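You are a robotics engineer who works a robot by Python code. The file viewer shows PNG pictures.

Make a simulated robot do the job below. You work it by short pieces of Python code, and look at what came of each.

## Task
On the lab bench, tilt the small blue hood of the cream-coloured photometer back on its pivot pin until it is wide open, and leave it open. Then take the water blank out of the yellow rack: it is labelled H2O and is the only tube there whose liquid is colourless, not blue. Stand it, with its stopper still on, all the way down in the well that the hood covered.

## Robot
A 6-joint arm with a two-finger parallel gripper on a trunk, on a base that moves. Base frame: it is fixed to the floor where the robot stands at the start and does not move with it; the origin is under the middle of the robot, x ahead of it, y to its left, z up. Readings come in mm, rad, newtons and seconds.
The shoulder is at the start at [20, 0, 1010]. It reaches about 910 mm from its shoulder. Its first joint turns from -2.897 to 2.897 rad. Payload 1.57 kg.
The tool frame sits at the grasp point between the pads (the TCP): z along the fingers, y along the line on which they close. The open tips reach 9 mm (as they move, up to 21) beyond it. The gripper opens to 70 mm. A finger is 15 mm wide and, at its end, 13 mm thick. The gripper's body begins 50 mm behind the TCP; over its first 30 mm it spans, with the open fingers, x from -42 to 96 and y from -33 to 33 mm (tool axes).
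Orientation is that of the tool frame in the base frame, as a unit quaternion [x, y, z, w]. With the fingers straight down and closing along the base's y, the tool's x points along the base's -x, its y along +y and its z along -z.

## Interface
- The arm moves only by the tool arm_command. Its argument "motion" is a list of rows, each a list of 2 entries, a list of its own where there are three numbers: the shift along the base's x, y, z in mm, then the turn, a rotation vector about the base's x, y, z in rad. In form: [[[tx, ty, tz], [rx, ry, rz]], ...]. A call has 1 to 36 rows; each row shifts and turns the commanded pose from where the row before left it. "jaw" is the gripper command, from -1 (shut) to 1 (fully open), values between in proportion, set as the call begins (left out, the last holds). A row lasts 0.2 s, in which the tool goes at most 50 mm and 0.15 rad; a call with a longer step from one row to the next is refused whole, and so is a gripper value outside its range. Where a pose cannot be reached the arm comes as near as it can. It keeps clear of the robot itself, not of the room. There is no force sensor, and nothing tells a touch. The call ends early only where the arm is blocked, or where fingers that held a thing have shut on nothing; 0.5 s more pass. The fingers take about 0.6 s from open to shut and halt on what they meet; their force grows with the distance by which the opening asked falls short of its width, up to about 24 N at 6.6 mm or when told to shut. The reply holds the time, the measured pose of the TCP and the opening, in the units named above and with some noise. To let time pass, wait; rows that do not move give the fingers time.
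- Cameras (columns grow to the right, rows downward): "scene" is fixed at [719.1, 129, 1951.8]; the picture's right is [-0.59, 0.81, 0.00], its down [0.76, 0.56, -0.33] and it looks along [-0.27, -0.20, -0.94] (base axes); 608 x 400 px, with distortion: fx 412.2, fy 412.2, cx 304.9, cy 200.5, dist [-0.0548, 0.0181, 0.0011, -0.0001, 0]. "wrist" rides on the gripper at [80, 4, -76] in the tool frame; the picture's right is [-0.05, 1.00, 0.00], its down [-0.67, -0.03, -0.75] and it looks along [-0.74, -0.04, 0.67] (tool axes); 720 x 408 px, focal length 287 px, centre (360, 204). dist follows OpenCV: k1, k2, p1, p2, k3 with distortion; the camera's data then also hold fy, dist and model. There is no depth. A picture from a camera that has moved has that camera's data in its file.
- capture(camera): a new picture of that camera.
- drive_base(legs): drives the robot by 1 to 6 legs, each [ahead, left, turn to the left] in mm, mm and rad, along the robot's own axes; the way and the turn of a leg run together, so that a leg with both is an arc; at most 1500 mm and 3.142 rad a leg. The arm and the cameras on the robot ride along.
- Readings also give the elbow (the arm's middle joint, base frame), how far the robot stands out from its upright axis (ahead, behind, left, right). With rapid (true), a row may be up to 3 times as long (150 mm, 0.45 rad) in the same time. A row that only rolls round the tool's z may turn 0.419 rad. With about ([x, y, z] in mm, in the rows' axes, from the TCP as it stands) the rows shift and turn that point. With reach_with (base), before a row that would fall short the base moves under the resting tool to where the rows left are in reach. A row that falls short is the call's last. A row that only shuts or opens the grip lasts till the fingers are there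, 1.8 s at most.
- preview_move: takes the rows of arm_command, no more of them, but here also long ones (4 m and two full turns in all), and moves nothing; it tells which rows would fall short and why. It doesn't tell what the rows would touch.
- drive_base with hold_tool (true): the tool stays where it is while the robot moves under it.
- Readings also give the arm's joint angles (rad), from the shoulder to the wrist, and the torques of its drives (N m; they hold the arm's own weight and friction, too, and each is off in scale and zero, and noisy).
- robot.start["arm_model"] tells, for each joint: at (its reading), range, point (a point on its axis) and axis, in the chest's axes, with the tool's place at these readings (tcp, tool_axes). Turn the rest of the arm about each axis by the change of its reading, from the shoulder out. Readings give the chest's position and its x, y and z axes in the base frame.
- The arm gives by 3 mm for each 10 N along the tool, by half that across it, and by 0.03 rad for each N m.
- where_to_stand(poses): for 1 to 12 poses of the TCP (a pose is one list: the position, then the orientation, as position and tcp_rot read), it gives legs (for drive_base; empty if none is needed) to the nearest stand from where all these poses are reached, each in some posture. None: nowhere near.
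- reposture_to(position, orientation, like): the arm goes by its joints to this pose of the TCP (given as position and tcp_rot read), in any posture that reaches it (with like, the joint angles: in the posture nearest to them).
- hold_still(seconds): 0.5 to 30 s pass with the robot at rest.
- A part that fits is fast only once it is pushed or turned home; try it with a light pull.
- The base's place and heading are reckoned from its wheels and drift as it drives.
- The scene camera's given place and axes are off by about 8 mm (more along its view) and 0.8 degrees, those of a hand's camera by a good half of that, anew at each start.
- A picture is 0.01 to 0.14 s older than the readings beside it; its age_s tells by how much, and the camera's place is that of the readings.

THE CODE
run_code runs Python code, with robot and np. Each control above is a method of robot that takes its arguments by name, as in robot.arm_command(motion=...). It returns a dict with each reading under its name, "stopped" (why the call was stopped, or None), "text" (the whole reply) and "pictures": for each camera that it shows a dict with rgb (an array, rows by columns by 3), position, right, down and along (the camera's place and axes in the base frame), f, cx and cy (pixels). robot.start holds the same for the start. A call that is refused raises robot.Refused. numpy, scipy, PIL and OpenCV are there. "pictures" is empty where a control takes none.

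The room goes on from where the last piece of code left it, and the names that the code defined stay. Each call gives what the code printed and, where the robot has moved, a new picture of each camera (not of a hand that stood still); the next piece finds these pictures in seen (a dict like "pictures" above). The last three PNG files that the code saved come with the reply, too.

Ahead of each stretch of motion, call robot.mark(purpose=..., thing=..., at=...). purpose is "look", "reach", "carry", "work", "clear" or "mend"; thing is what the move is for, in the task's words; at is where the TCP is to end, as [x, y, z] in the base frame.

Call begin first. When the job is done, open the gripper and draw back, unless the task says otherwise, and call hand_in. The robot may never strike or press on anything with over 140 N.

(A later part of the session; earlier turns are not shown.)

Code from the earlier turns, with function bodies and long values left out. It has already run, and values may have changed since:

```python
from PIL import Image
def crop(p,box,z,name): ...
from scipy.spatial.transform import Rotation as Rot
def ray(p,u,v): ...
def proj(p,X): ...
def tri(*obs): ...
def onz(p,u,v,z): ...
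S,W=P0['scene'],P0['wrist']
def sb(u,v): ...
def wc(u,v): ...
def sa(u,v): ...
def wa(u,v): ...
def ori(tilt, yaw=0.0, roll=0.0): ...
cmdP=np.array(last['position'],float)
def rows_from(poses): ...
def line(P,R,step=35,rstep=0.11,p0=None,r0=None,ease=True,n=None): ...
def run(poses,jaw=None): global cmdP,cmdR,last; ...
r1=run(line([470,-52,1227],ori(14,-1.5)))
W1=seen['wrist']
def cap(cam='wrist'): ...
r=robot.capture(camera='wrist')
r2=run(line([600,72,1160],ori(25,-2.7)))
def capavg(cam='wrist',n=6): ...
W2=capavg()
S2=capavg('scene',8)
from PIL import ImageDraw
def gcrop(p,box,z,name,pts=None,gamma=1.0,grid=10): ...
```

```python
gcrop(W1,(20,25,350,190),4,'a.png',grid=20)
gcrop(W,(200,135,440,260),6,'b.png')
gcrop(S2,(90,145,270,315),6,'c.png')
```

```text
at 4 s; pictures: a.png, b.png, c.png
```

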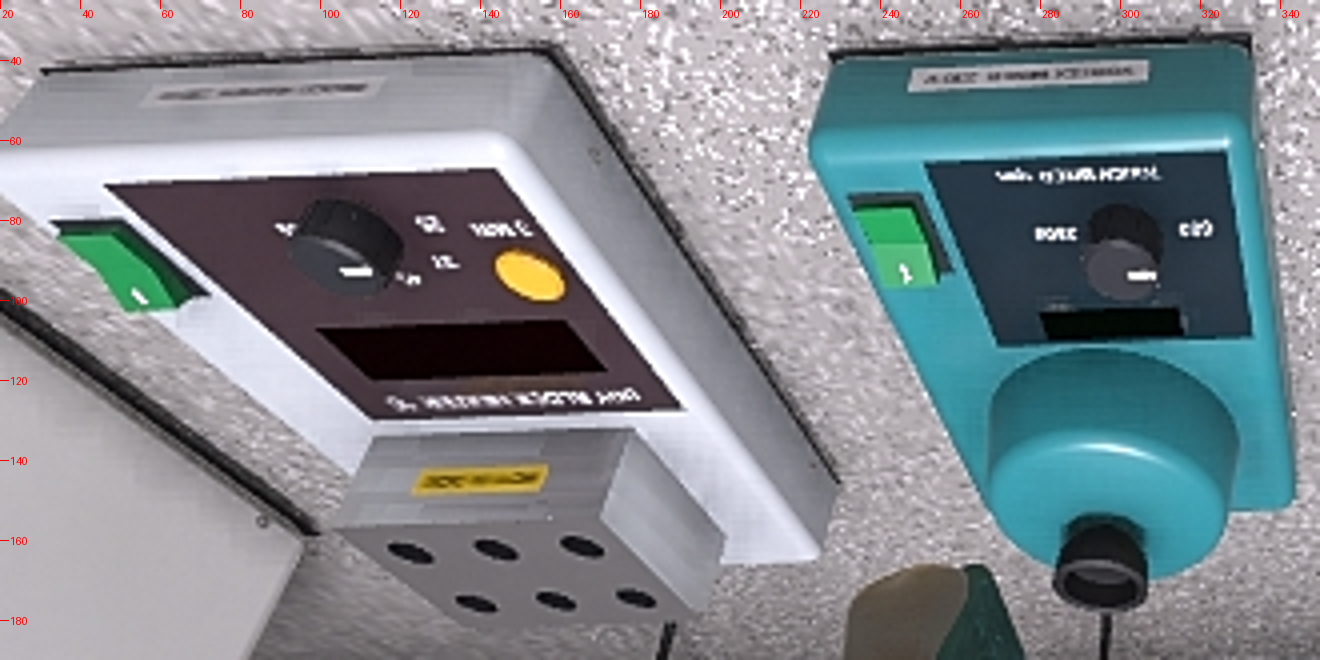

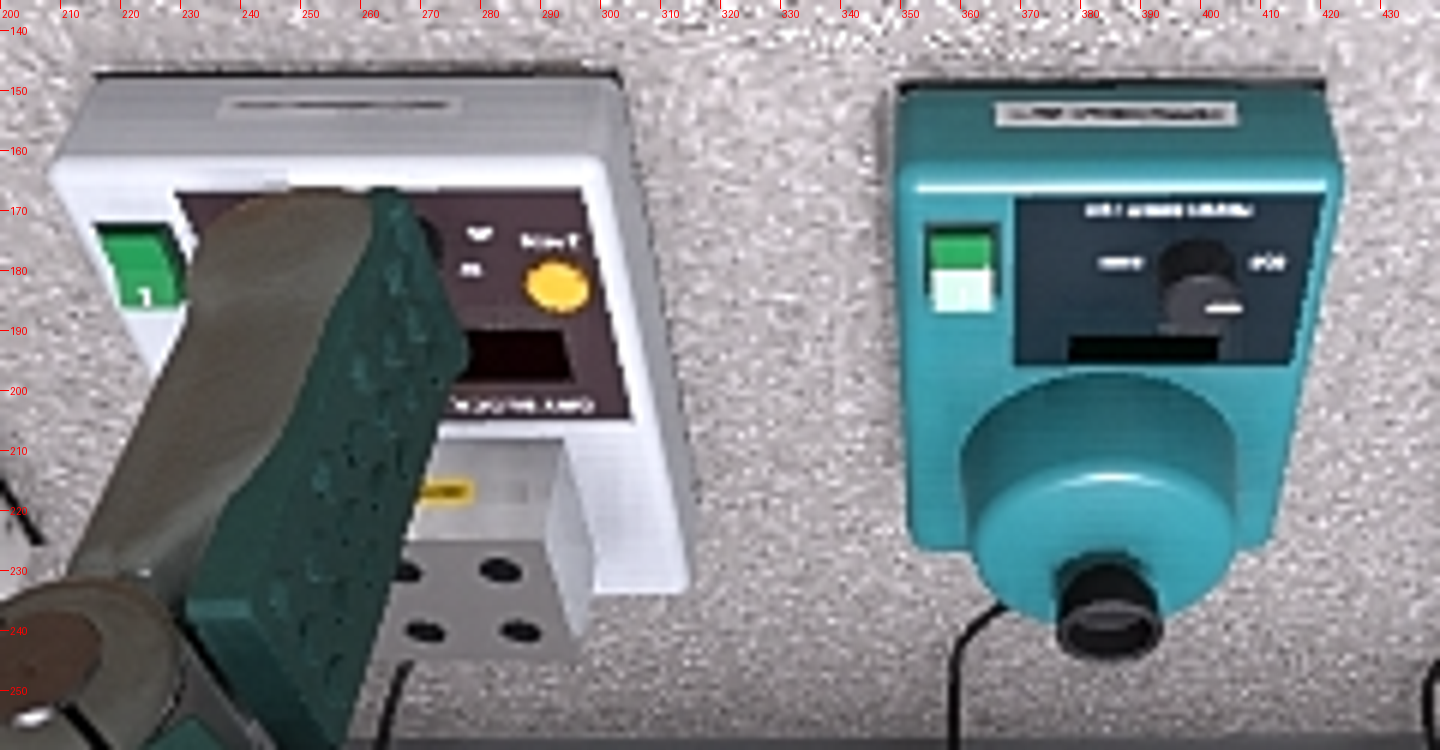

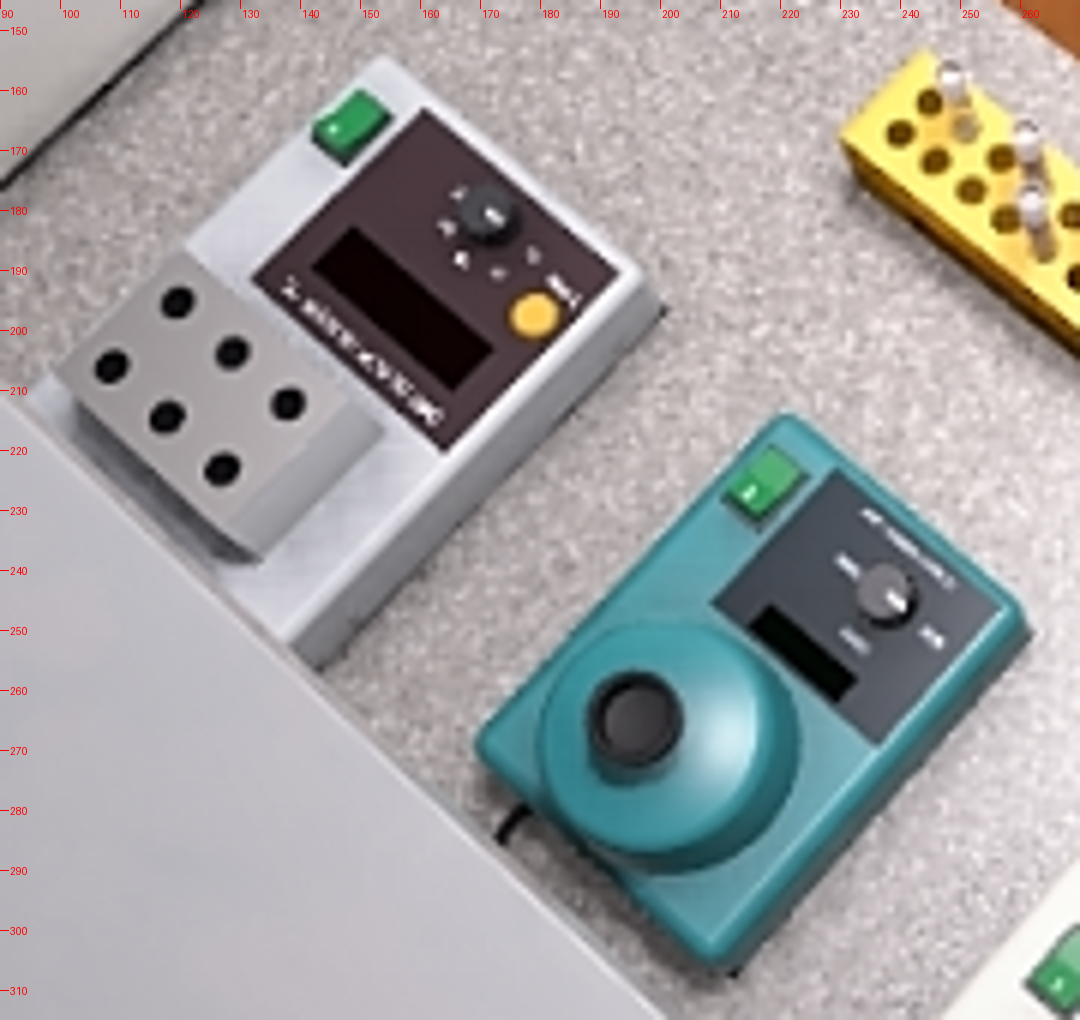

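```python
from scipy.optimize import least_squares
def camR(p):
    M=np.c_[p['right'],p['down'],p['along']];return Rot.from_matrix(M)
V={'W0':(W,robot.start),'W1':(W1,r1),'W2':(W2,r2)}
# nominal mount
for k,(p,r) in V.items():
    Rt=Rot.from_quat(r['tcp_rot']);print(k,Rt.inv().apply(p['position']-np.array(r['position'])),(Rt.inv()*camR(p)).as_rotvec())
mp=np.mean([Rot.from_quat(r['tcp_rot']).inv().apply(p['position']-np.array(r['position'])) for p,r in V.values()],0)
mR=Rot.concatenate([Rot.from_quat(r['tcp_rot']).inv()*camR(p) for p,r in V.values()]).mean()
def C(x0,y0,z): return lambda u,v:(x0+u/z,y0+v/z)
w1a=C(20,25,4);w0b=C(200,135,6);sc=C(90,145,6);w1p=C(380,90,7);w2a=C(240,0,6);w2h=C(270,40,6);sh=C(225,285,9);w0p=C(420,130,6);w0r=C(280,45,7);sr=C(215,135,10);w2f=C(175,140,4)
OBS={
'h1':{'W1':w1a(582,546),'W0':w0b(501,570),'S':sc(288,403)},
'h2':{'W1':w1a(636,598),'W0':w0b(521,632),'S':sc(222,469)},
'h3':{'W1':w1a(556,601),'W0':w0b(425,632),'S':sc(167,416)},
'h4':{'W1':w1a(410,553),'S':sc(177,302)},
'h5':{'W1':w1a(476,604),'S':sc(111,366)},
'yb':{'W1':w1a(531,277),'W0':w0b(557,288),'S':sc(534,314)},
'p1':{'W1':w1a(104,185),'W0':w0b(174,191),'S':sc(423,107)},
'p2':{'W1':w1a(496,168),'W0':w0b(581,190),'S':sc(621,271)},
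'p3':{'W1':w1a(684,409),'W0':w0b(633,419),'S':sc(443,453)},
'v1':{'W1':w1a(924,163),'W0':w0b(1014,197),'S':sc(836,468)},
'v2':{'W1':w1a(1226,151),'W0':w0b(1324,193),'S':sc(1003,607)},
'v3':{'W1':w1a(1253,335),'W0':w0b(1289,365),'S':sc(876,747),'W2':(163.5,27)},
'v4':{'W1':w1a(998,347),'W0':w0b(1014,366),'S':sc(711,603),'W2':(64,32.5)},
'cup':{'W1':w1a(1100,586),'W0':w0b(1109,630),'S':sc(636,718),'W2':(128.5,129.5)},
'disp1':{'W1':w1p(413,153),'W2':w2a(580,162)},
'disp2':{'W1':w1p(826,137),'W2':w2a(1157,127),'W0':w0p(684,419),'S':sh(778,484)},
'disp3':{'W1':w1p(877,31),'W0':w0p(722,361),'S':sh(844,399)},
'disp4':{'W1':w1p(441,47),'S':sh(588,178)},
'pan1':{'W1':w1p(301,225),'W2':w2a(470,285),'S':sh(408,272)},
'pan2':{'W1':w1p(882,204),'W2':w2a(1267,238),'W0':w0p(718,459),'S':sh(788,606)},
'tw_br':{'W1':w1p(338,252),'W2':w2a(540,318)},
'tw_bl':{'W1':w1p(655,238),'W2':w2a(966,293),'W0':w0p(572,475)},
'tw_tr':{'W1':w1p(386,519),'W2':w2a(540,700)},
'hood_fr':{'W1':w1p(423,735),'W2':w2h(368,766),'S':sh(370,303)},
'hood_br':{'W1':w1p(360,882),'W2':w2h(413,919),'S':sh(175,538)},
'hood_fl':{'W2':w2h(834,742),'S':sh(607,503),'W0':w0p(714,772)},
'hood_bl':{'W2':w2h(797,901),'S':sh(404,750)},
'hd_r':{'W2':w2h(408,562),'S':sh(480,243)},
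'hd_l':{'W2':w2h(776,542),'S':sh(648,385)},
'hd_rr':{'W2':w2h(423,650),'W1':w1p(455,655)},
'bb':{'W0':(510.5,179.6),'W1':(460.8,78.7),'S':sh(710,117)},
'wb':{'W0':(543,179.4),'W1':(508,77),'S':sh(888,266)},
'sw':{'W1':w1p(236,243),'W2':w2a(369,315),'S':sh(374,215)},
'k1':{'S':sr(299,270),'W0':w0r(241,320)},
'k2':{'S':sr(250,322),'W0':w0r(254,411)},
'k3':{'S':sr(540,460),'W0':w0r(655,318)},
'k4':{'S':sr(368,417),'W0':w0r(452,410)},
'k5':{'S':sr(419,364),'W0':w0r(448,319)},
'tube':{'S':sr(333,225),'W0':w0r(323,472)},
'rackb':{'S':sr(718,590),'W0':w0r(848,115)},
'brk':{'W1':(215.5,324),'W2':(114.5,313.5)},
}
SYM=[(w2f(120,424),w2f(1377,373),None),(w2f(367,105),w2f(1112,66),(7,34.9,8.5)),(w2f(412,215),w2f(1085,183),(-7,34.9,8.5)),(w2f(211,526),w2f(1283,489),None),(w2f(328,478),w2f(1180,447),None)]
def bundle(OBS,V,verbose=True,extra=None):
    names=list(OBS);views=list(V)
    def mk(x):
        cams={}
        p=dict(S);Rr=Rot.from_rotvec(x[3:6])*camR(S);M=Rr.as_matrix();p.update(position=S['position']+x[:3],right=M[:,0],down=M[:,1],along=M[:,2]);cams['S']=p
        m_p=mp+x[6:9];m_R=Rot.from_rotvec(x[9:12])*mR
        M=m_R.as_matrix();cams['T']=dict(position=m_p,right=M[:,0],down=M[:,1],along=M[:,2],f=286.6,cx=360.,cy=204.)
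        for i,k in enumerate(views):
            p0=V[k][0];Rt=camR(p0)*mR.inv();Pt=p0['position']-Rt.apply(mp)
            e=x[12+6*i:18+6*i];Rt=Rot.from_rotvec(e[3:])*Rt;Pt=Pt+e[:3]
            M=(Rt*m_R).as_matrix();p=dict(p0);p.update(position=Pt+Rt.apply(m_p),right=M[:,0],down=M[:,1],along=M[:,2]);cams[k]=p
        return cams
    n0=12+6*len(views)
    c0=mk(np.zeros(n0))
    X0=np.array([tri(*[(c0[k],*uv) for k,uv in OBS[n].items()])[0] for n in names])
    Y0=np.array([[10,50,-25] if s[2] is None else s[2] for s in SYM],float)
    def res(x):
        cams=mk(x);X=x[n0:n0+3*len(names)].reshape(-1,3);Y=x[n0+3*len(names):].reshape(-1,3)
        r=[x[:3]/7,x[3:6]/0.011,x[6:9]/3.5,x[9:12]/0.007]
        for i in range(len(views)): r+= [x[12+6*i:15+6*i]/0.6,x[15+6*i:18+6*i]/0.0015]
        for k in ['S']+views:
            idx=[i for i,n in enumerate(names) if k in OBS[n]]
            if idx: r.append(((proj(cams[k],X[idx])-np.array([OBS[names[i]][k] for i in idx]))/0.45).ravel())
        for (a,b,pr),y in zip(SYM,Y):
            r.append(((proj(cams['T'],[y*[1,-1,1],y])-np.array([a,b]))/0.9).ravel())
            r.append((y-np.array(pr))/np.array([1,.5,1]) if pr is not None else (y-[10,50,-25])/100)
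        if extra: r.append(extra(dict(zip(names,X)),cams))
        return np.concatenate(r)
    o=least_squares(res,np.r_[np.zeros(n0),X0.ravel(),Y0.ravel()],loss='soft_l1',x_scale='jac')
    x=o.x;cams=mk(x);X=dict(zip(names,x[n0:n0+3*len(names)].reshape(-1,3)))
    cov=np.linalg.pinv(o.jac.T@o.jac);sd=np.sqrt(np.diag(cov))
    if verbose:
        print('cost',o.cost,'scene',x[:6],'mount',x[6:12],'sd',sd[6:12]);print(x[12:n0].reshape(-1,6));print(x[n0+3*len(names):].reshape(-1,3))
        for i,n in enumerate(names): print(n,X[n].round(1),sd[n0+3*i:n0+3*i+3].round(1),{k:round(float(np.linalg.norm(proj(cams[k],X[n])[0]-uv)),1) for k,uv in OBS[n].items()})
    return cams,X,x
def flat(X,c):
    r=[]
    for g in (['h1','h2','h3','h4','h5'],['p1','p2','p3'],['v1','v2','v3','v4'],['disp1','disp2','disp3','disp4','pan1','pan2','tw_br','tw_bl'],['k1','k2','k3','k4','k5']):
        z=np.array([X[n][2] for n in g]);r+=list((z-z.mean())/0.6)
    return np.array(r)
cams,X,xs=bundle(OBS,V,extra=flat)
```

```text
W0 [ 80.15   4.4  -75.14] [-0.643 -0.68   1.517]
W1 [ 79.433   3.373 -76.501] [-0.642 -0.678  1.518]
W2 [ 79.117   3.697 -76.005] [-0.643 -0.676  1.516]
cost 17.85023929638847 scene [-0.576 -0.115  2.622 -0.002  0.001 -0.002] mount [-2.508  1.162  0.626 -0.003 -0.001  0.014] sd [1.068 0.357 1.209 0.002 0.004 0.002]
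[[ 0.187 -0.088  0.173 -0.    -0.001 -0.   ]
 [-0.185  0.162 -0.272 -0.     0.001  0.001]
 [ 0.002 -0.069  0.064  0.    -0.    -0.001]]
[[  8.498  45.583 -27.616]
 [  7.546  35.083   8.604]
 [ -7.247  34.889   8.272]
 [  5.257  37.813 -34.625]
 [ -8.95   37.053 -22.227]]
h1 [ 713.4 -378.  1009.5] [2.1 1.5 2. ] {'W1': 0.1, 'W0': 0.1, 'S': 0.1}
h2 [ 749.8 -380.4 1009.6] [2.2 1.6 2. ] {'W1': 0.1, 'W0': 0.1, 'S': 0.0}
h3 [ 747.5 -414.3 1009.7] [2.2 1.7 2. ] {'W1': 0.1, 'W0': 0.1, 'S': 0.1}
h4 [ 709.5 -446.3 1009.6] [2.1 1.8 2. ] {'W1': 0.0, 'S': 0.0}
h5 [ 745.8 -448.4 1009.6] [2.2 1.9 2.1] {'W1': 0.0, 'S': 0.0}
yb [ 621.8 -342.4  968.4] [2.1 1.5 2.1] {'W1': 0.1, 'W0': 0.1, 'S': 0.1}
p1 [ 578.  -449.9  964.5] [2.1 1.7 2. ] {'W1': 0.0, 'W0': 0.1, 'S': 0.0}
p2 [ 585.  -326.7  964.6] [2.  1.3 2. ] {'W1': 0.1, 'W0': 0.3, 'S': 0.3}
p3 [ 690.2 -333.3  964.5] [2.2 1.4 2. ] {'W1': 0.1, 'W0': 0.2, 'S': 0.1}
v1 [ 596.9 -196.2  964.5] [1.9 1.  1.8] {'W1': 0.1, 'W0': 0.3, 'S': 0.2}
v2 [ 602.2 -102.8  964.6] [1.9 0.9 1.8] {'W1': 0.1, 'W0': 0.2, 'S': 0.1}
v3 [ 677.6 -107.9  964.8] [2.  1.  1.7] {'W1': 0.7, 'W0': 0.2, 'S': 0.0, 'W2': 0.6}
v4 [ 672.  -200.5  964.7] [2.  1.2 1.7] {'W1': 0.4, 'W0': 0.4, 'S': 0.1, 'W2': 0.0}
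cup [ 726.  -172.2 1034.8] [2.  1.2 1.7] {'W1': 0.8, 'W0': 0.2, 'S': 0.5, 'W2': 0.3}
disp1 [693.7  46.2 969.8] [2.2 0.9 1.8] {'W1': 0.3, 'W2': 0.1}
disp2 [698.8 131.5 969.9] [2.2 1.1 1.8] {'W1': 0.3, 'W2': 0.3, 'W0': 0.3, 'S': 0.2}
disp3 [671.9 133.2 969.7] [2.2 1.2 1.8] {'W1': 0.3, 'W0': 0.2, 'S': 0.2}
disp4 [666.5  47.7 969.7] [2.2 1.  1.8] {'W1': 0.1, 'S': 0.1}
pan1 [713.1  24.8 970. ] [2.2 1.  1.8] {'W1': 0.3, 'W2': 0.2, 'S': 0.1}
pan2 [721.  151.3 969.7] [2.3 1.1 1.8] {'W1': 0.3, 'W2': 0.1, 'W0': 0.2, 'S': 0.0}
tw_br [721.7  34.3 969.8] [2.4 1.  1.8] {'W1': 0.4, 'W2': 0.2}
tw_bl [725.9 104.1 969.7] [2.4 1.  1.9] {'W1': 0.1, 'W2': 0.2, 'W0': 0.3}
tw_tr [ 721.8   34.6 1042.4] [2.6 0.9 1.9] {'W1': 0.1, 'W2': 0.1}
hood_fr [ 724.3   35.3 1092.1] [2.1 0.8 1.4] {'W1': 0.1, 'W2': 0.2, 'S': 0.2}
hood_br [ 789.1   30.9 1093.2] [2.3 1.  1.5] {'W1': 0.2, 'W2': 0.3, 'S': 0.2}
hood_fl [ 727.   103.  1091.9] [2.2 0.9 1.4] {'W2': 0.3, 'S': 0.3, 'W0': 1.7}
hood_bl [ 793.9   99.8 1092.5] [2.5 1.1 1.5] {'W2': 0.2, 'S': 0.5}
hd_r [ 698.7   46.  1074.6] [2.3 0.8 1.5] {'W2': 0.1, 'S': 0.4}
hd_l [ 701.    95.1 1074.5] [2.2 0.8 1.5] {'W2': 0.0, 'S': 0.0}
hd_rr [ 723.7   43.8 1074.5] [2.6 0.8 1.7] {'W2': 0.1, 'W1': 0.3}
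bb [635.8  64.3 973.4] [2.2 1.  2. ] {'W0': 0.1, 'W1': 0.1, 'S': 0.0}
wb [638.9 123.6 974.1] [2.2 1.1 2. ] {'W0': 0.2, 'W1': 0.1, 'S': 0.1}
sw [707.4  10.  979.6] [2.2 1.  1.9] {'W1': 0.5, 'W2': 0.3, 'S': 0.2}
k1 [ 444.5 -268.2  967.8] [1.9 1.1 2. ] {'S': 0.2, 'W0': 0.1}
k2 [ 464.3 -269.1  967.9] [1.9 1.1 2. ] {'S': 0.1, 'W0': 0.1}
k3 [ 449.7 -183.9  967.8] [1.9 1.  2. ] {'S': 0.1, 'W0': 0.1}
k4 [ 466.9 -227.3  967.9] [1.9 1.  2. ] {'S': 0.1, 'W0': 0.0}
k5 [ 447.1 -226.   967.8] [1.9 1.  2. ] {'S': 0.1, 'W0': 0.1}
tube [ 446.3 -246.9 1025.2] [1.9 1.  2.2] {'S': 0.2, 'W0': 0.1}
rackb [ 435.5 -139.8  910.5] [2.  1.  2.8] {'S': 0.2, 'W0': 0.1}
brk [ 979.5 -397.1 1221.7] [4.4 3.3 2.4] {'W1': 0.0, 'W2': 0.0}
at 4 s; pictures: none, as the robot has not moved
```

```python
Sc=cams['S']
yaw=-3.55
ex=Rot.from_euler('z',yaw,degrees=True).apply([1,0,0]);ey=Rot.from_euler('z',yaw,degrees=True).apply([0,1,0]);ez=np.array([0,0,1.])
F0=(X['tw_br']+X['tw_bl'])/2;F0[2]=0
def loc(P):return np.array([(P-F0)@ex,(P-F0)@ey,P[2]])
def glob(a,b,z):return F0+a*ex+b*ey+z*ez
for q in [(180,598),(200,615),(218,612),(345,745),(372,768),(388,748),(200,572)]:
    print(q,loc(onz(Sc,*sh(*q),1043)))
for n in ['hood_fr','hood_fl','hood_br','hood_bl','hd_r','hd_l','hd_rr','tw_tr']:print(n,loc(X[n]))
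for q in [(378,572),(806,552),(398,652),(448,650),(740,635),(792,635),(590,522),(590,584)]:
    print(q,loc(onz(cams['W2'],*w2h(*q),1074.5)))
gcrop(S2,(235,335,285,380),20,'c.png',gamma=0.5)
HZ=1043;HX=75
def barpos(th,bx=-24.0,bz=1074.5):
    a=np.radians(th);dx,dz=bx-HX,bz-HZ
    return glob(HX+dx*np.cos(a)+dz*np.sin(a),0,HZ-dx*np.sin(a)+dz*np.cos(a))
def tl(th):return np.interp(th,[0,40,70,95,110,120],[30,33,44,56,63,67])
poses=[(barpos(th),ori(tl(th),yaw)) for th in range(0,121,10)]
for p,r in poses:print(p)
print(robot.preview_move(motion=rows_from(poses))['text'])
```

```text
(180, 598) [  81.355  -29.303 1043.   ]
(200, 615) [  81.134  -23.224 1043.   ]
(218, 612) [  77.952  -20.467 1043.   ]
(345, 745) [  80.684   21.341 1043.   ]
(372, 768) [  80.415   29.372 1043.   ]
(388, 748) [  74.819   29.336 1043.   ]
(200, 572) [  74.1    -29.606 1043.   ]
hood_fr [   2.651  -33.769 1092.099]
hood_fl [   1.112   33.892 1091.864]
hood_br [  67.576  -34.147 1093.213]
hood_bl [  68.049   34.882 1092.505]
hd_r [ -23.631  -24.728 1074.552]
hd_l [ -24.365   24.456 1074.527]
hd_rr [   1.471  -25.308 1074.475]
tw_tr [   0.184  -34.648 1042.357]
(378, 572) [ -21.358  -28.962 1074.5  ]
(806, 552) [ -21.449   28.715 1074.5  ]
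(398, 652) [   1.428  -29.041 1074.5  ]
(448, 650) [   1.494  -21.626 1074.5  ]
(740, 635) [   0.862   21.397 1074.5  ]
(792, 635) [   1.566   29.064 1074.5  ]
(590, 522) [ -31.261   -0.113 1074.5  ]
(590, 584) [ -15.655   -0.355 1074.5  ]
[ 699.839   70.68  1074.5  ]
[ 706.8     70.248 1091.213]
[ 716.551   69.643 1106.46 ]
[ 728.797   68.883 1119.78 ]
[ 743.165   67.992 1130.766]
[ 759.219   66.996 1139.086]
[ 776.472   65.926 1144.487]
[ 794.398   64.814 1146.803]
[ 812.453   63.693 1145.966]
[ 830.089   62.599 1142.   ]
[ 846.769   61.565 1135.026]
[ 861.988   60.62  1125.256]
[ 875.282   59.796 1112.987]
every row is in reach
at 4 s; pictures: scene, wrist, c.png
```

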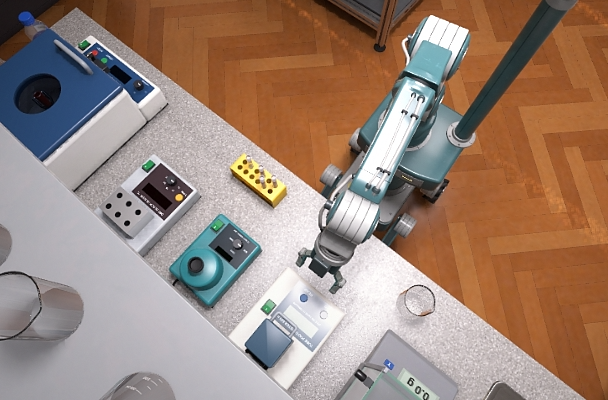

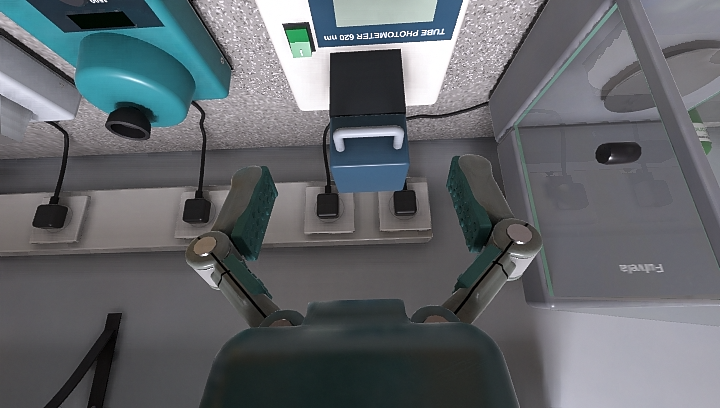

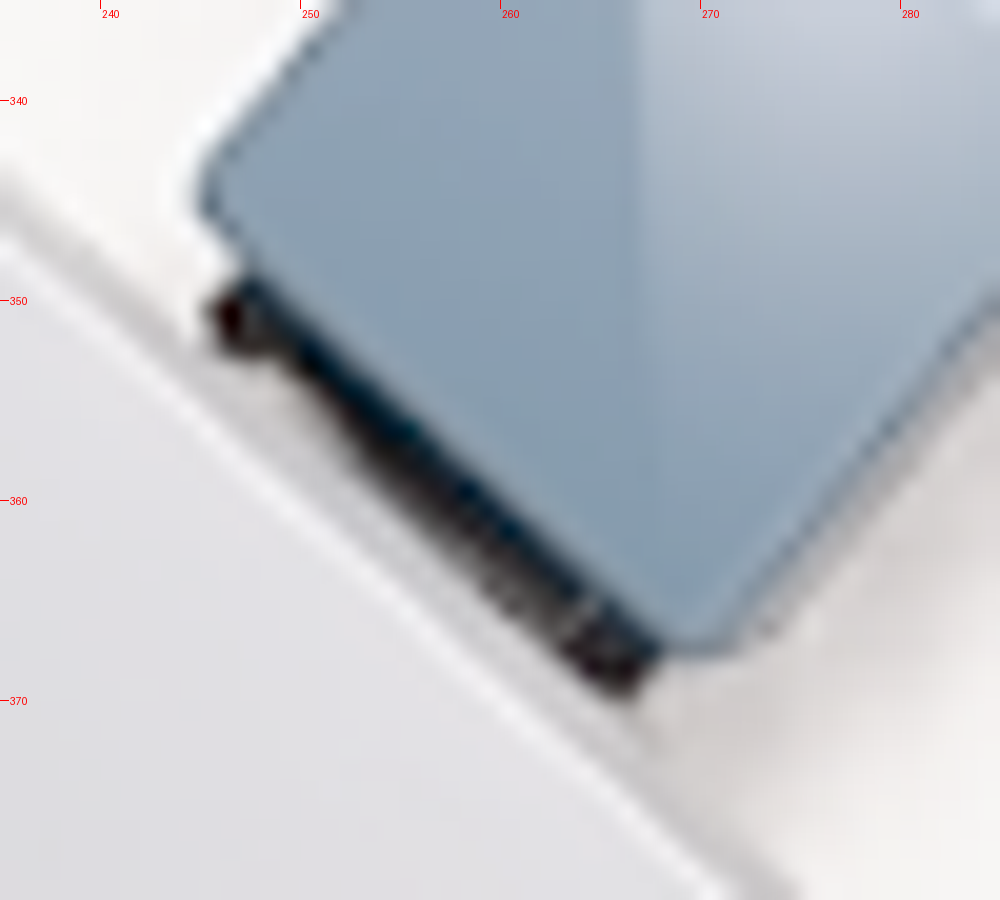

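```python
cmdP=cmdP+np.array([-1,-0.7,0.4])
HX,HZ=75.5,1044
def tl(th):return np.interp(th,[0,60,95,110,120],[45,46,56,63,67])
def hpose(th):
    R=ori(tl(th),yaw);return (barpos(th,bx=-18.5)-R.apply([0,0,4.]),R)
P,R=hpose(0);print(P)
robot.mark(purpose='reach',thing='handle of the blue hood',at=P.tolist())
r3=run(line(P,R,n=8))
W3=capavg()
def fix(p0):
    Rt=camR(p0)*mR.inv();Pt=p0['position']-Rt.apply(mp)
    M=(Rt*Rot.from_rotvec(xs[9:12])*mR).as_matrix();p=dict(p0);p.update(position=Pt+Rt.apply(mp+xs[6:9]),right=M[:,0],down=M[:,1],along=M[:,2]);return p
gcrop(W3,(180,40,560,320),4,'a.png',pts=proj(fix(W3),[X[n] for n in ['hd_r','hd_l','hd_rr','hood_fr','hood_fl','tw_tr','tw_br','tw_bl']]),gamma=0.7)
```

```text
[ 702.506   70.514 1077.328]
t 6.0 stopped None pos [701.1, 72.2, 1078.5] err [-1.406  1.686  1.172] rerr [-0.003 -0.006  0.   ] grip 69.8 
 q [-0.145, 0.489, 0.0, 1.463, -0.354, 0.433, 0.469] tau [-0.18, -21.16, -0.03, -10.34, -0.18, -1.08, -0.06]
at 6 s; pictures: scene, wrist, a.png
```

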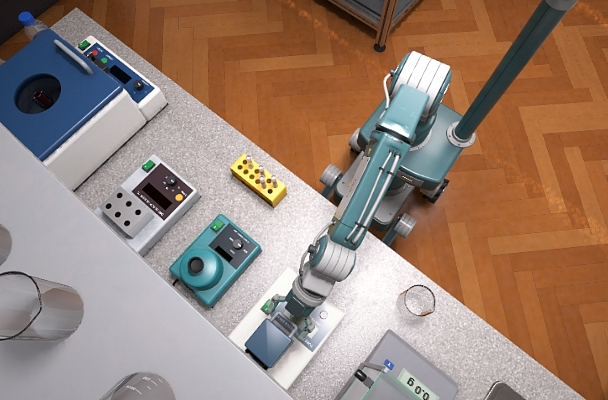

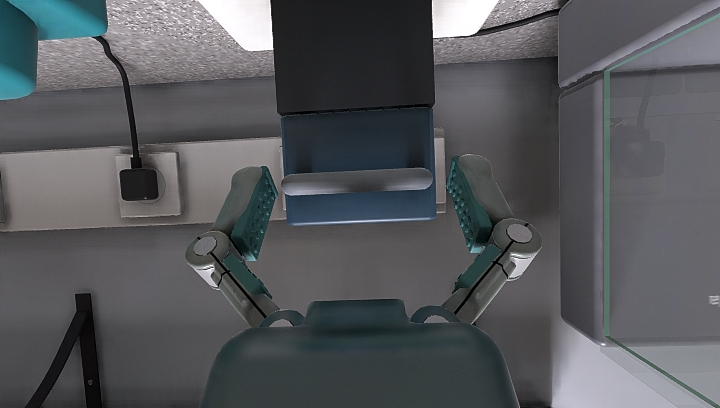

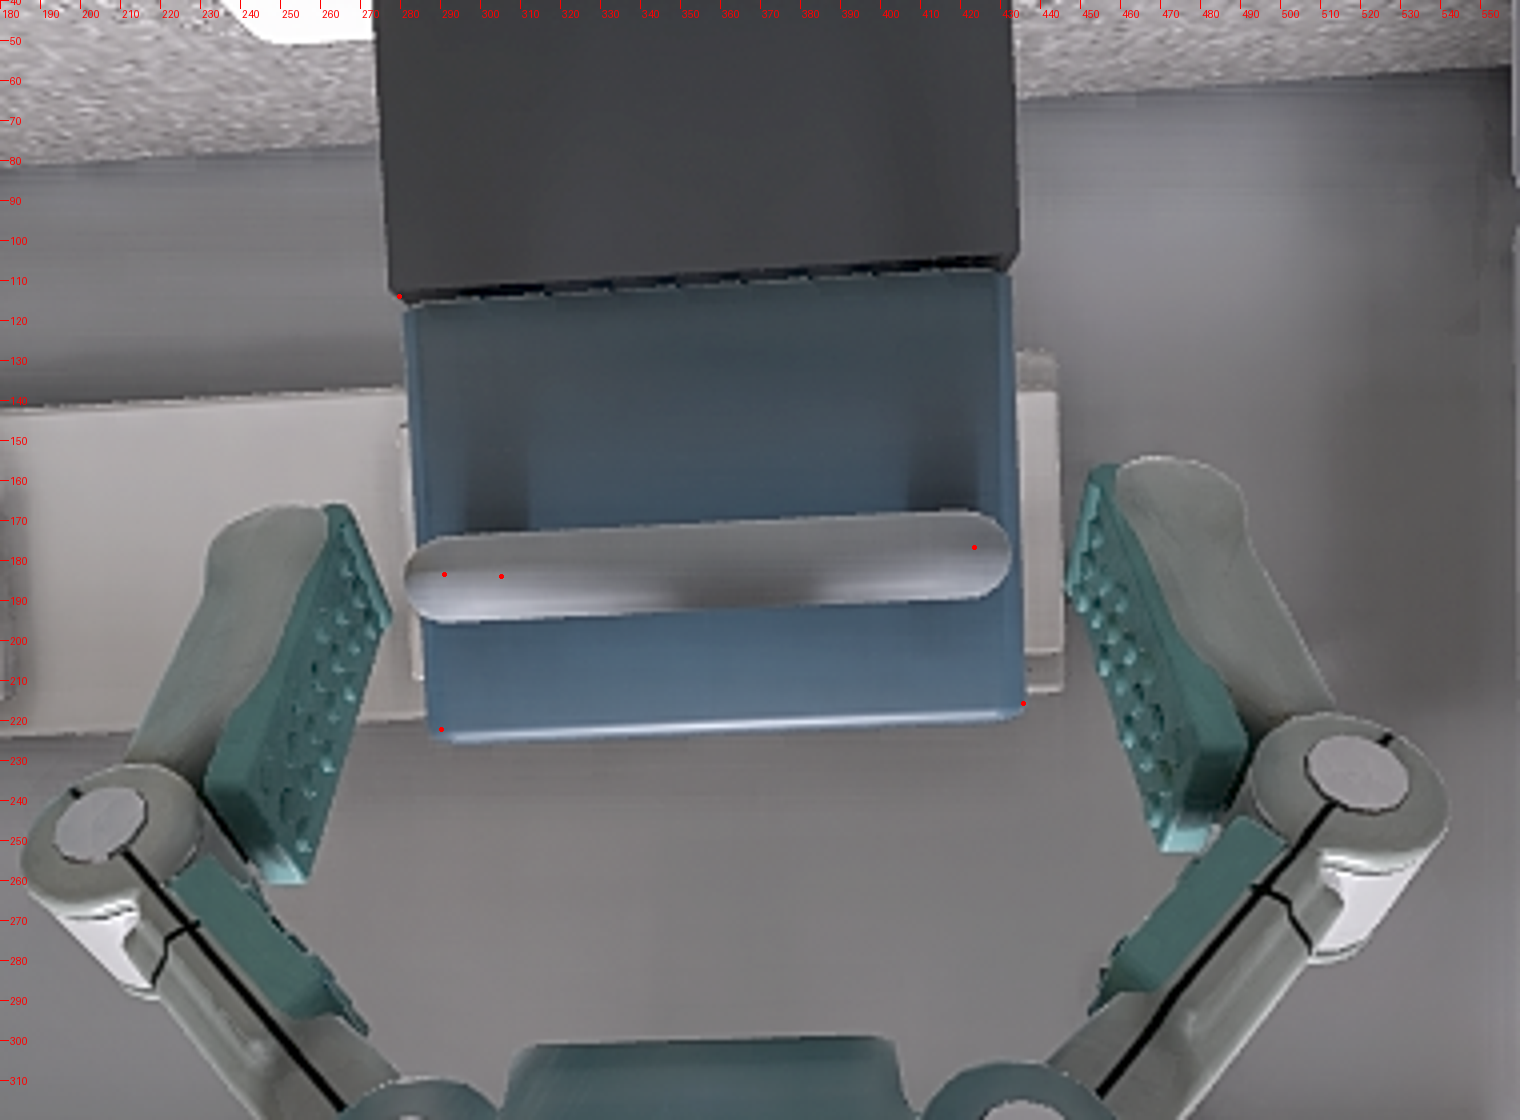

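```python
OFF=np.array([0.3,-1.5,-0.3])
def hp(th):
    P,R=hpose(th);return (P+OFF,R)
robot.mark(purpose='work',thing='blue hood of the photometer',at=hp(100)[0].tolist())
r4=run([hp(0),hp(0)],jaw=54.3/35-1)
W4=capavg(n=2)
gcrop(W4,(180,40,560,320),3,'a.png',gamma=0.7,grid=20)
if 54.6<r4['grip_width']<60:
    r5=run([hp(t) for t in [2,6,11,17,23,29,35,41,47,52,55]])
    W5=capavg(n=3)
    gcrop(W5,(180,0,560,320),4,'b.png',gamma=0.6,grid=20)
```

```text
t 7.1 stopped None pos [703.3, 69.9, 1078.9] err [0.494 0.886 1.872] rerr [-0.004 -0.005  0.002] grip 57.0 
 q [-0.141, 0.489, 0.0, 1.461, -0.351, 0.433, 0.464] tau [-0.06, -20.28, -0.14, -8.86, 0.16, -0.49, -0.29]
t 9.8 stopped None pos [769.5, 65.9, 1137.1] err [ 1.796  0.912 -3.877] rerr [-0.004 -0.    -0.001] grip 57.0 
 q [-0.12, 0.667, 0.0, 1.002, -0.209, 0.689, 0.288] tau [0.07, -30.38, -0.12, -15.0, -0.2, -2.18, -0.2]
at 10 s; pictures: scene, wrist, a.png, b.png
```

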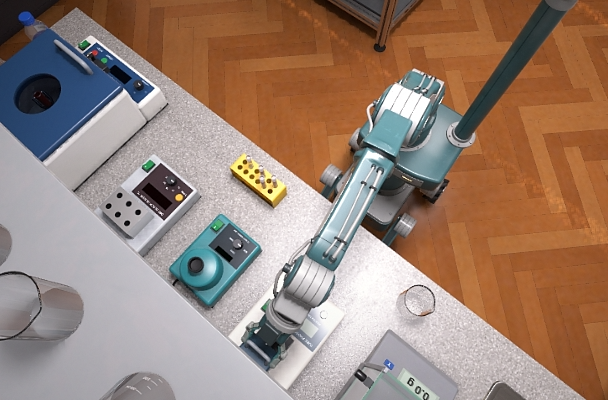

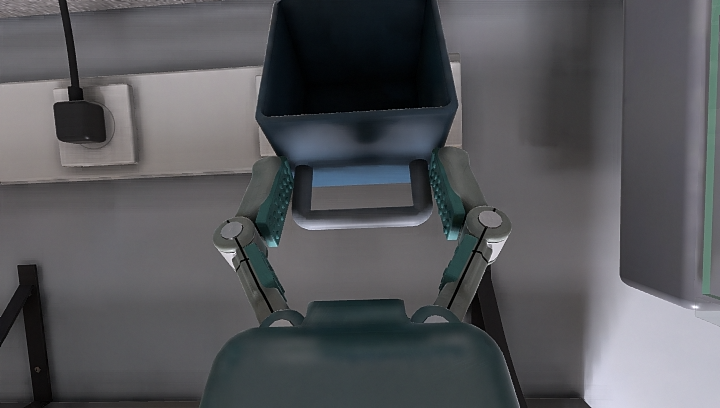

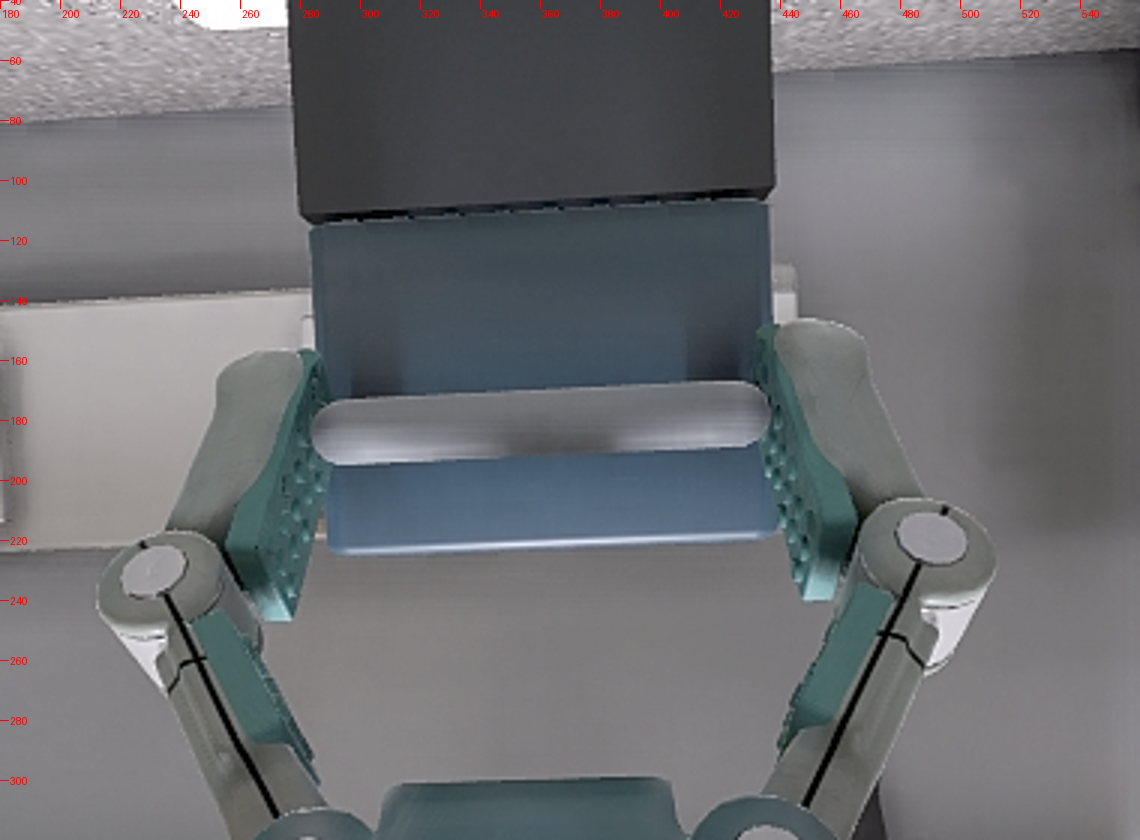

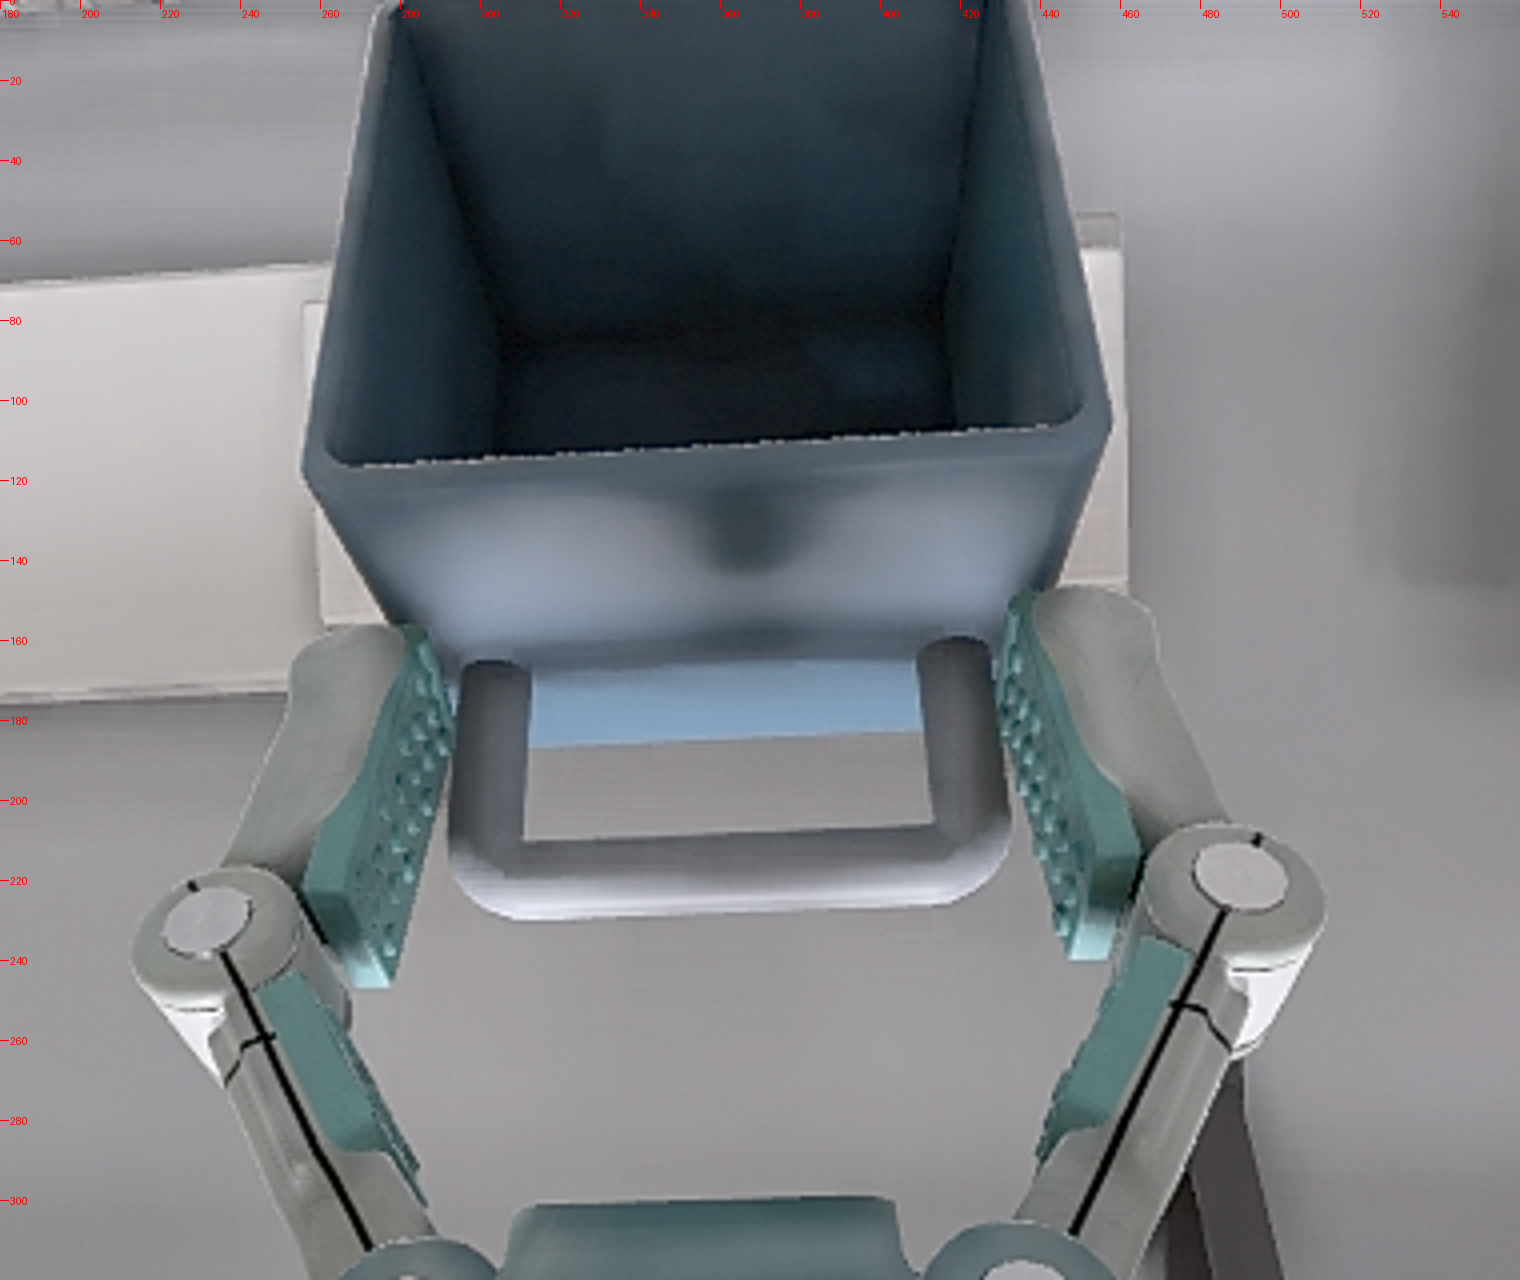

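```python
def onplane(p,uv,b):
    o,d=ray(p,*uv);t=(b-(o-F0)@ey)/(d@ey);return loc(o+t*d)
def pair(p,a,b,w):
    # two points differing by w along ey
    o,d1=ray(p,*a);_,d2=ray(p,*b)
    t=np.linalg.lstsq(np.c_[-d1,d2],w*ey,rcond=None)[0]
    return loc(o+(t[0]*d1+t[1]*d2)/2)
c3=C(180,40,4);c4=C(180,40,3);c5=C(180,0,4)
print('W3 tower top',pair(fix(W3),c3(389,289),c3(1020,252),70))
print('W3 rim',pair(fix(W3),c3(404,310),c3(1011,272),68))
print('W3 top',pair(fix(W3),c3(428,742),c3(1024,718),68))
print('W3 handle',pair(fix(W3),c3(404,582),c3(1011,554),58))
print('W4 tower top',pair(fix(W4),c4(299,213),c4(776,185),70))
print('W4 rim',pair(fix(W4),c4(310,228),c4(770,200),68))
print('W4 handle',pair(fix(W4),c4(311,433),c4(771,412),58))
print('W5 rim',pair(fix(W5),c5(302,472),c5(1113,425),68))
print('W5 handle',pair(fix(W5),c5(448,845),c5(1012,825),58))
print('W5 bar',pair(fix(W5),c5(487,883),c5(972,863),50))
print('W5 root',pair(fix(W5),c5(461,672),c5(992,648),58))
def hoodpts(th,hx,hz,pts):
    a=np.radians(th);return [glob(hx+(x-hx)*np.cos(a)+(z-hz)*np.sin(a),y,hz-(x-hx)*np.sin(a)+(z-hz)*np.cos(a)) for x,y,z in pts]
HP=[(1,-34,1043),(1,34,1043),(-24,-25,1075),(-24,25,1075),(1,-25,1075),(1,25,1075),(1,0,1093),(69,-34,1043),(69,34,1043),(66,-31,1090),(66,31,1090)]
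gcrop(W5,(180,0,560,320),4,'b.png',gamma=0.45,grid=20,pts=proj(fix(W5),hoodpts(55,HX,HZ,HP)))
```

```text
W3 tower top [  -1.204   -0.4   1041.983]
W3 rim [  -0.082   -0.211 1043.945]
W3 top [  -0.58    -0.524 1093.241]
W3 handle [ -20.843   -0.535 1075.106]
W4 tower top [  -1.806    0.208 1041.506]
W4 rim [  -0.99     0.466 1043.473]
W4 handle [ -21.555    0.099 1074.522]
W5 rim [  35.043    0.074 1111.278]
W5 handle [  54.537   -0.077 1145.479]
W5 bar [  54.513   -0.22  1149.399]
W5 root [  63.169    0.109 1127.088]
at 10 s; pictures: b.png
```

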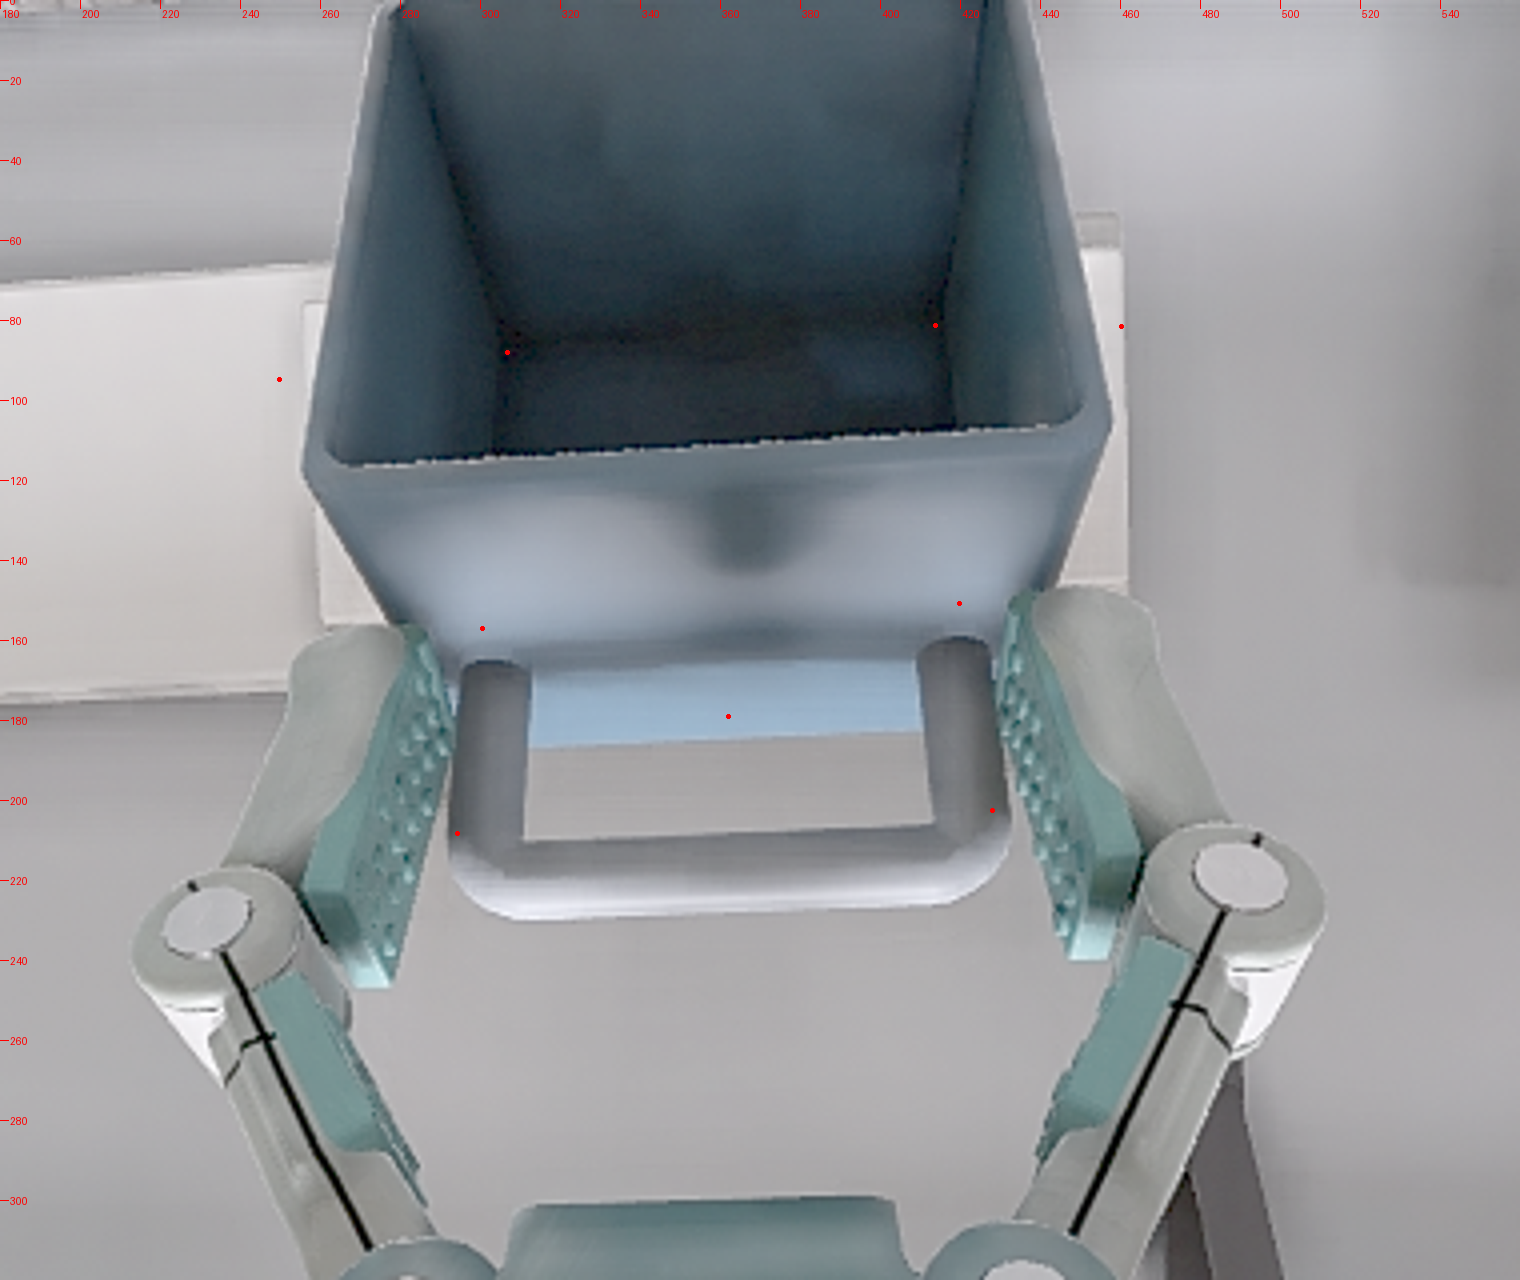

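```python
HX,HZ=75.2,1045.5
def tl(th):return np.interp(th,[0,60,92,105,120],[45,46,52,57,64])
r6=run([hp(t) for t in [58,63,69,75,81,86,90,92]])
W6=capavg(n=3)
gcrop(W6,(180,0,560,320),4,'b.png',gamma=0.6,grid=20,pts=proj(fix(W6),hoodpts(97,HX,HZ,HP)))
```

```text
t 12.0 stopped None pos [828.7, 62.4, 1144.7] err [0.507 1.164 4.407] rerr [-0.002 -0.004 -0.003] grip 56.5 
 q [-0.108, 0.88, 0.0, 0.648, -0.208, 0.719, 0.264] tau [-0.72, -24.01, -0.07, -10.4, -0.01, -1.53, -0.11]
at 12 s; pictures: scene, wrist, b.png
```

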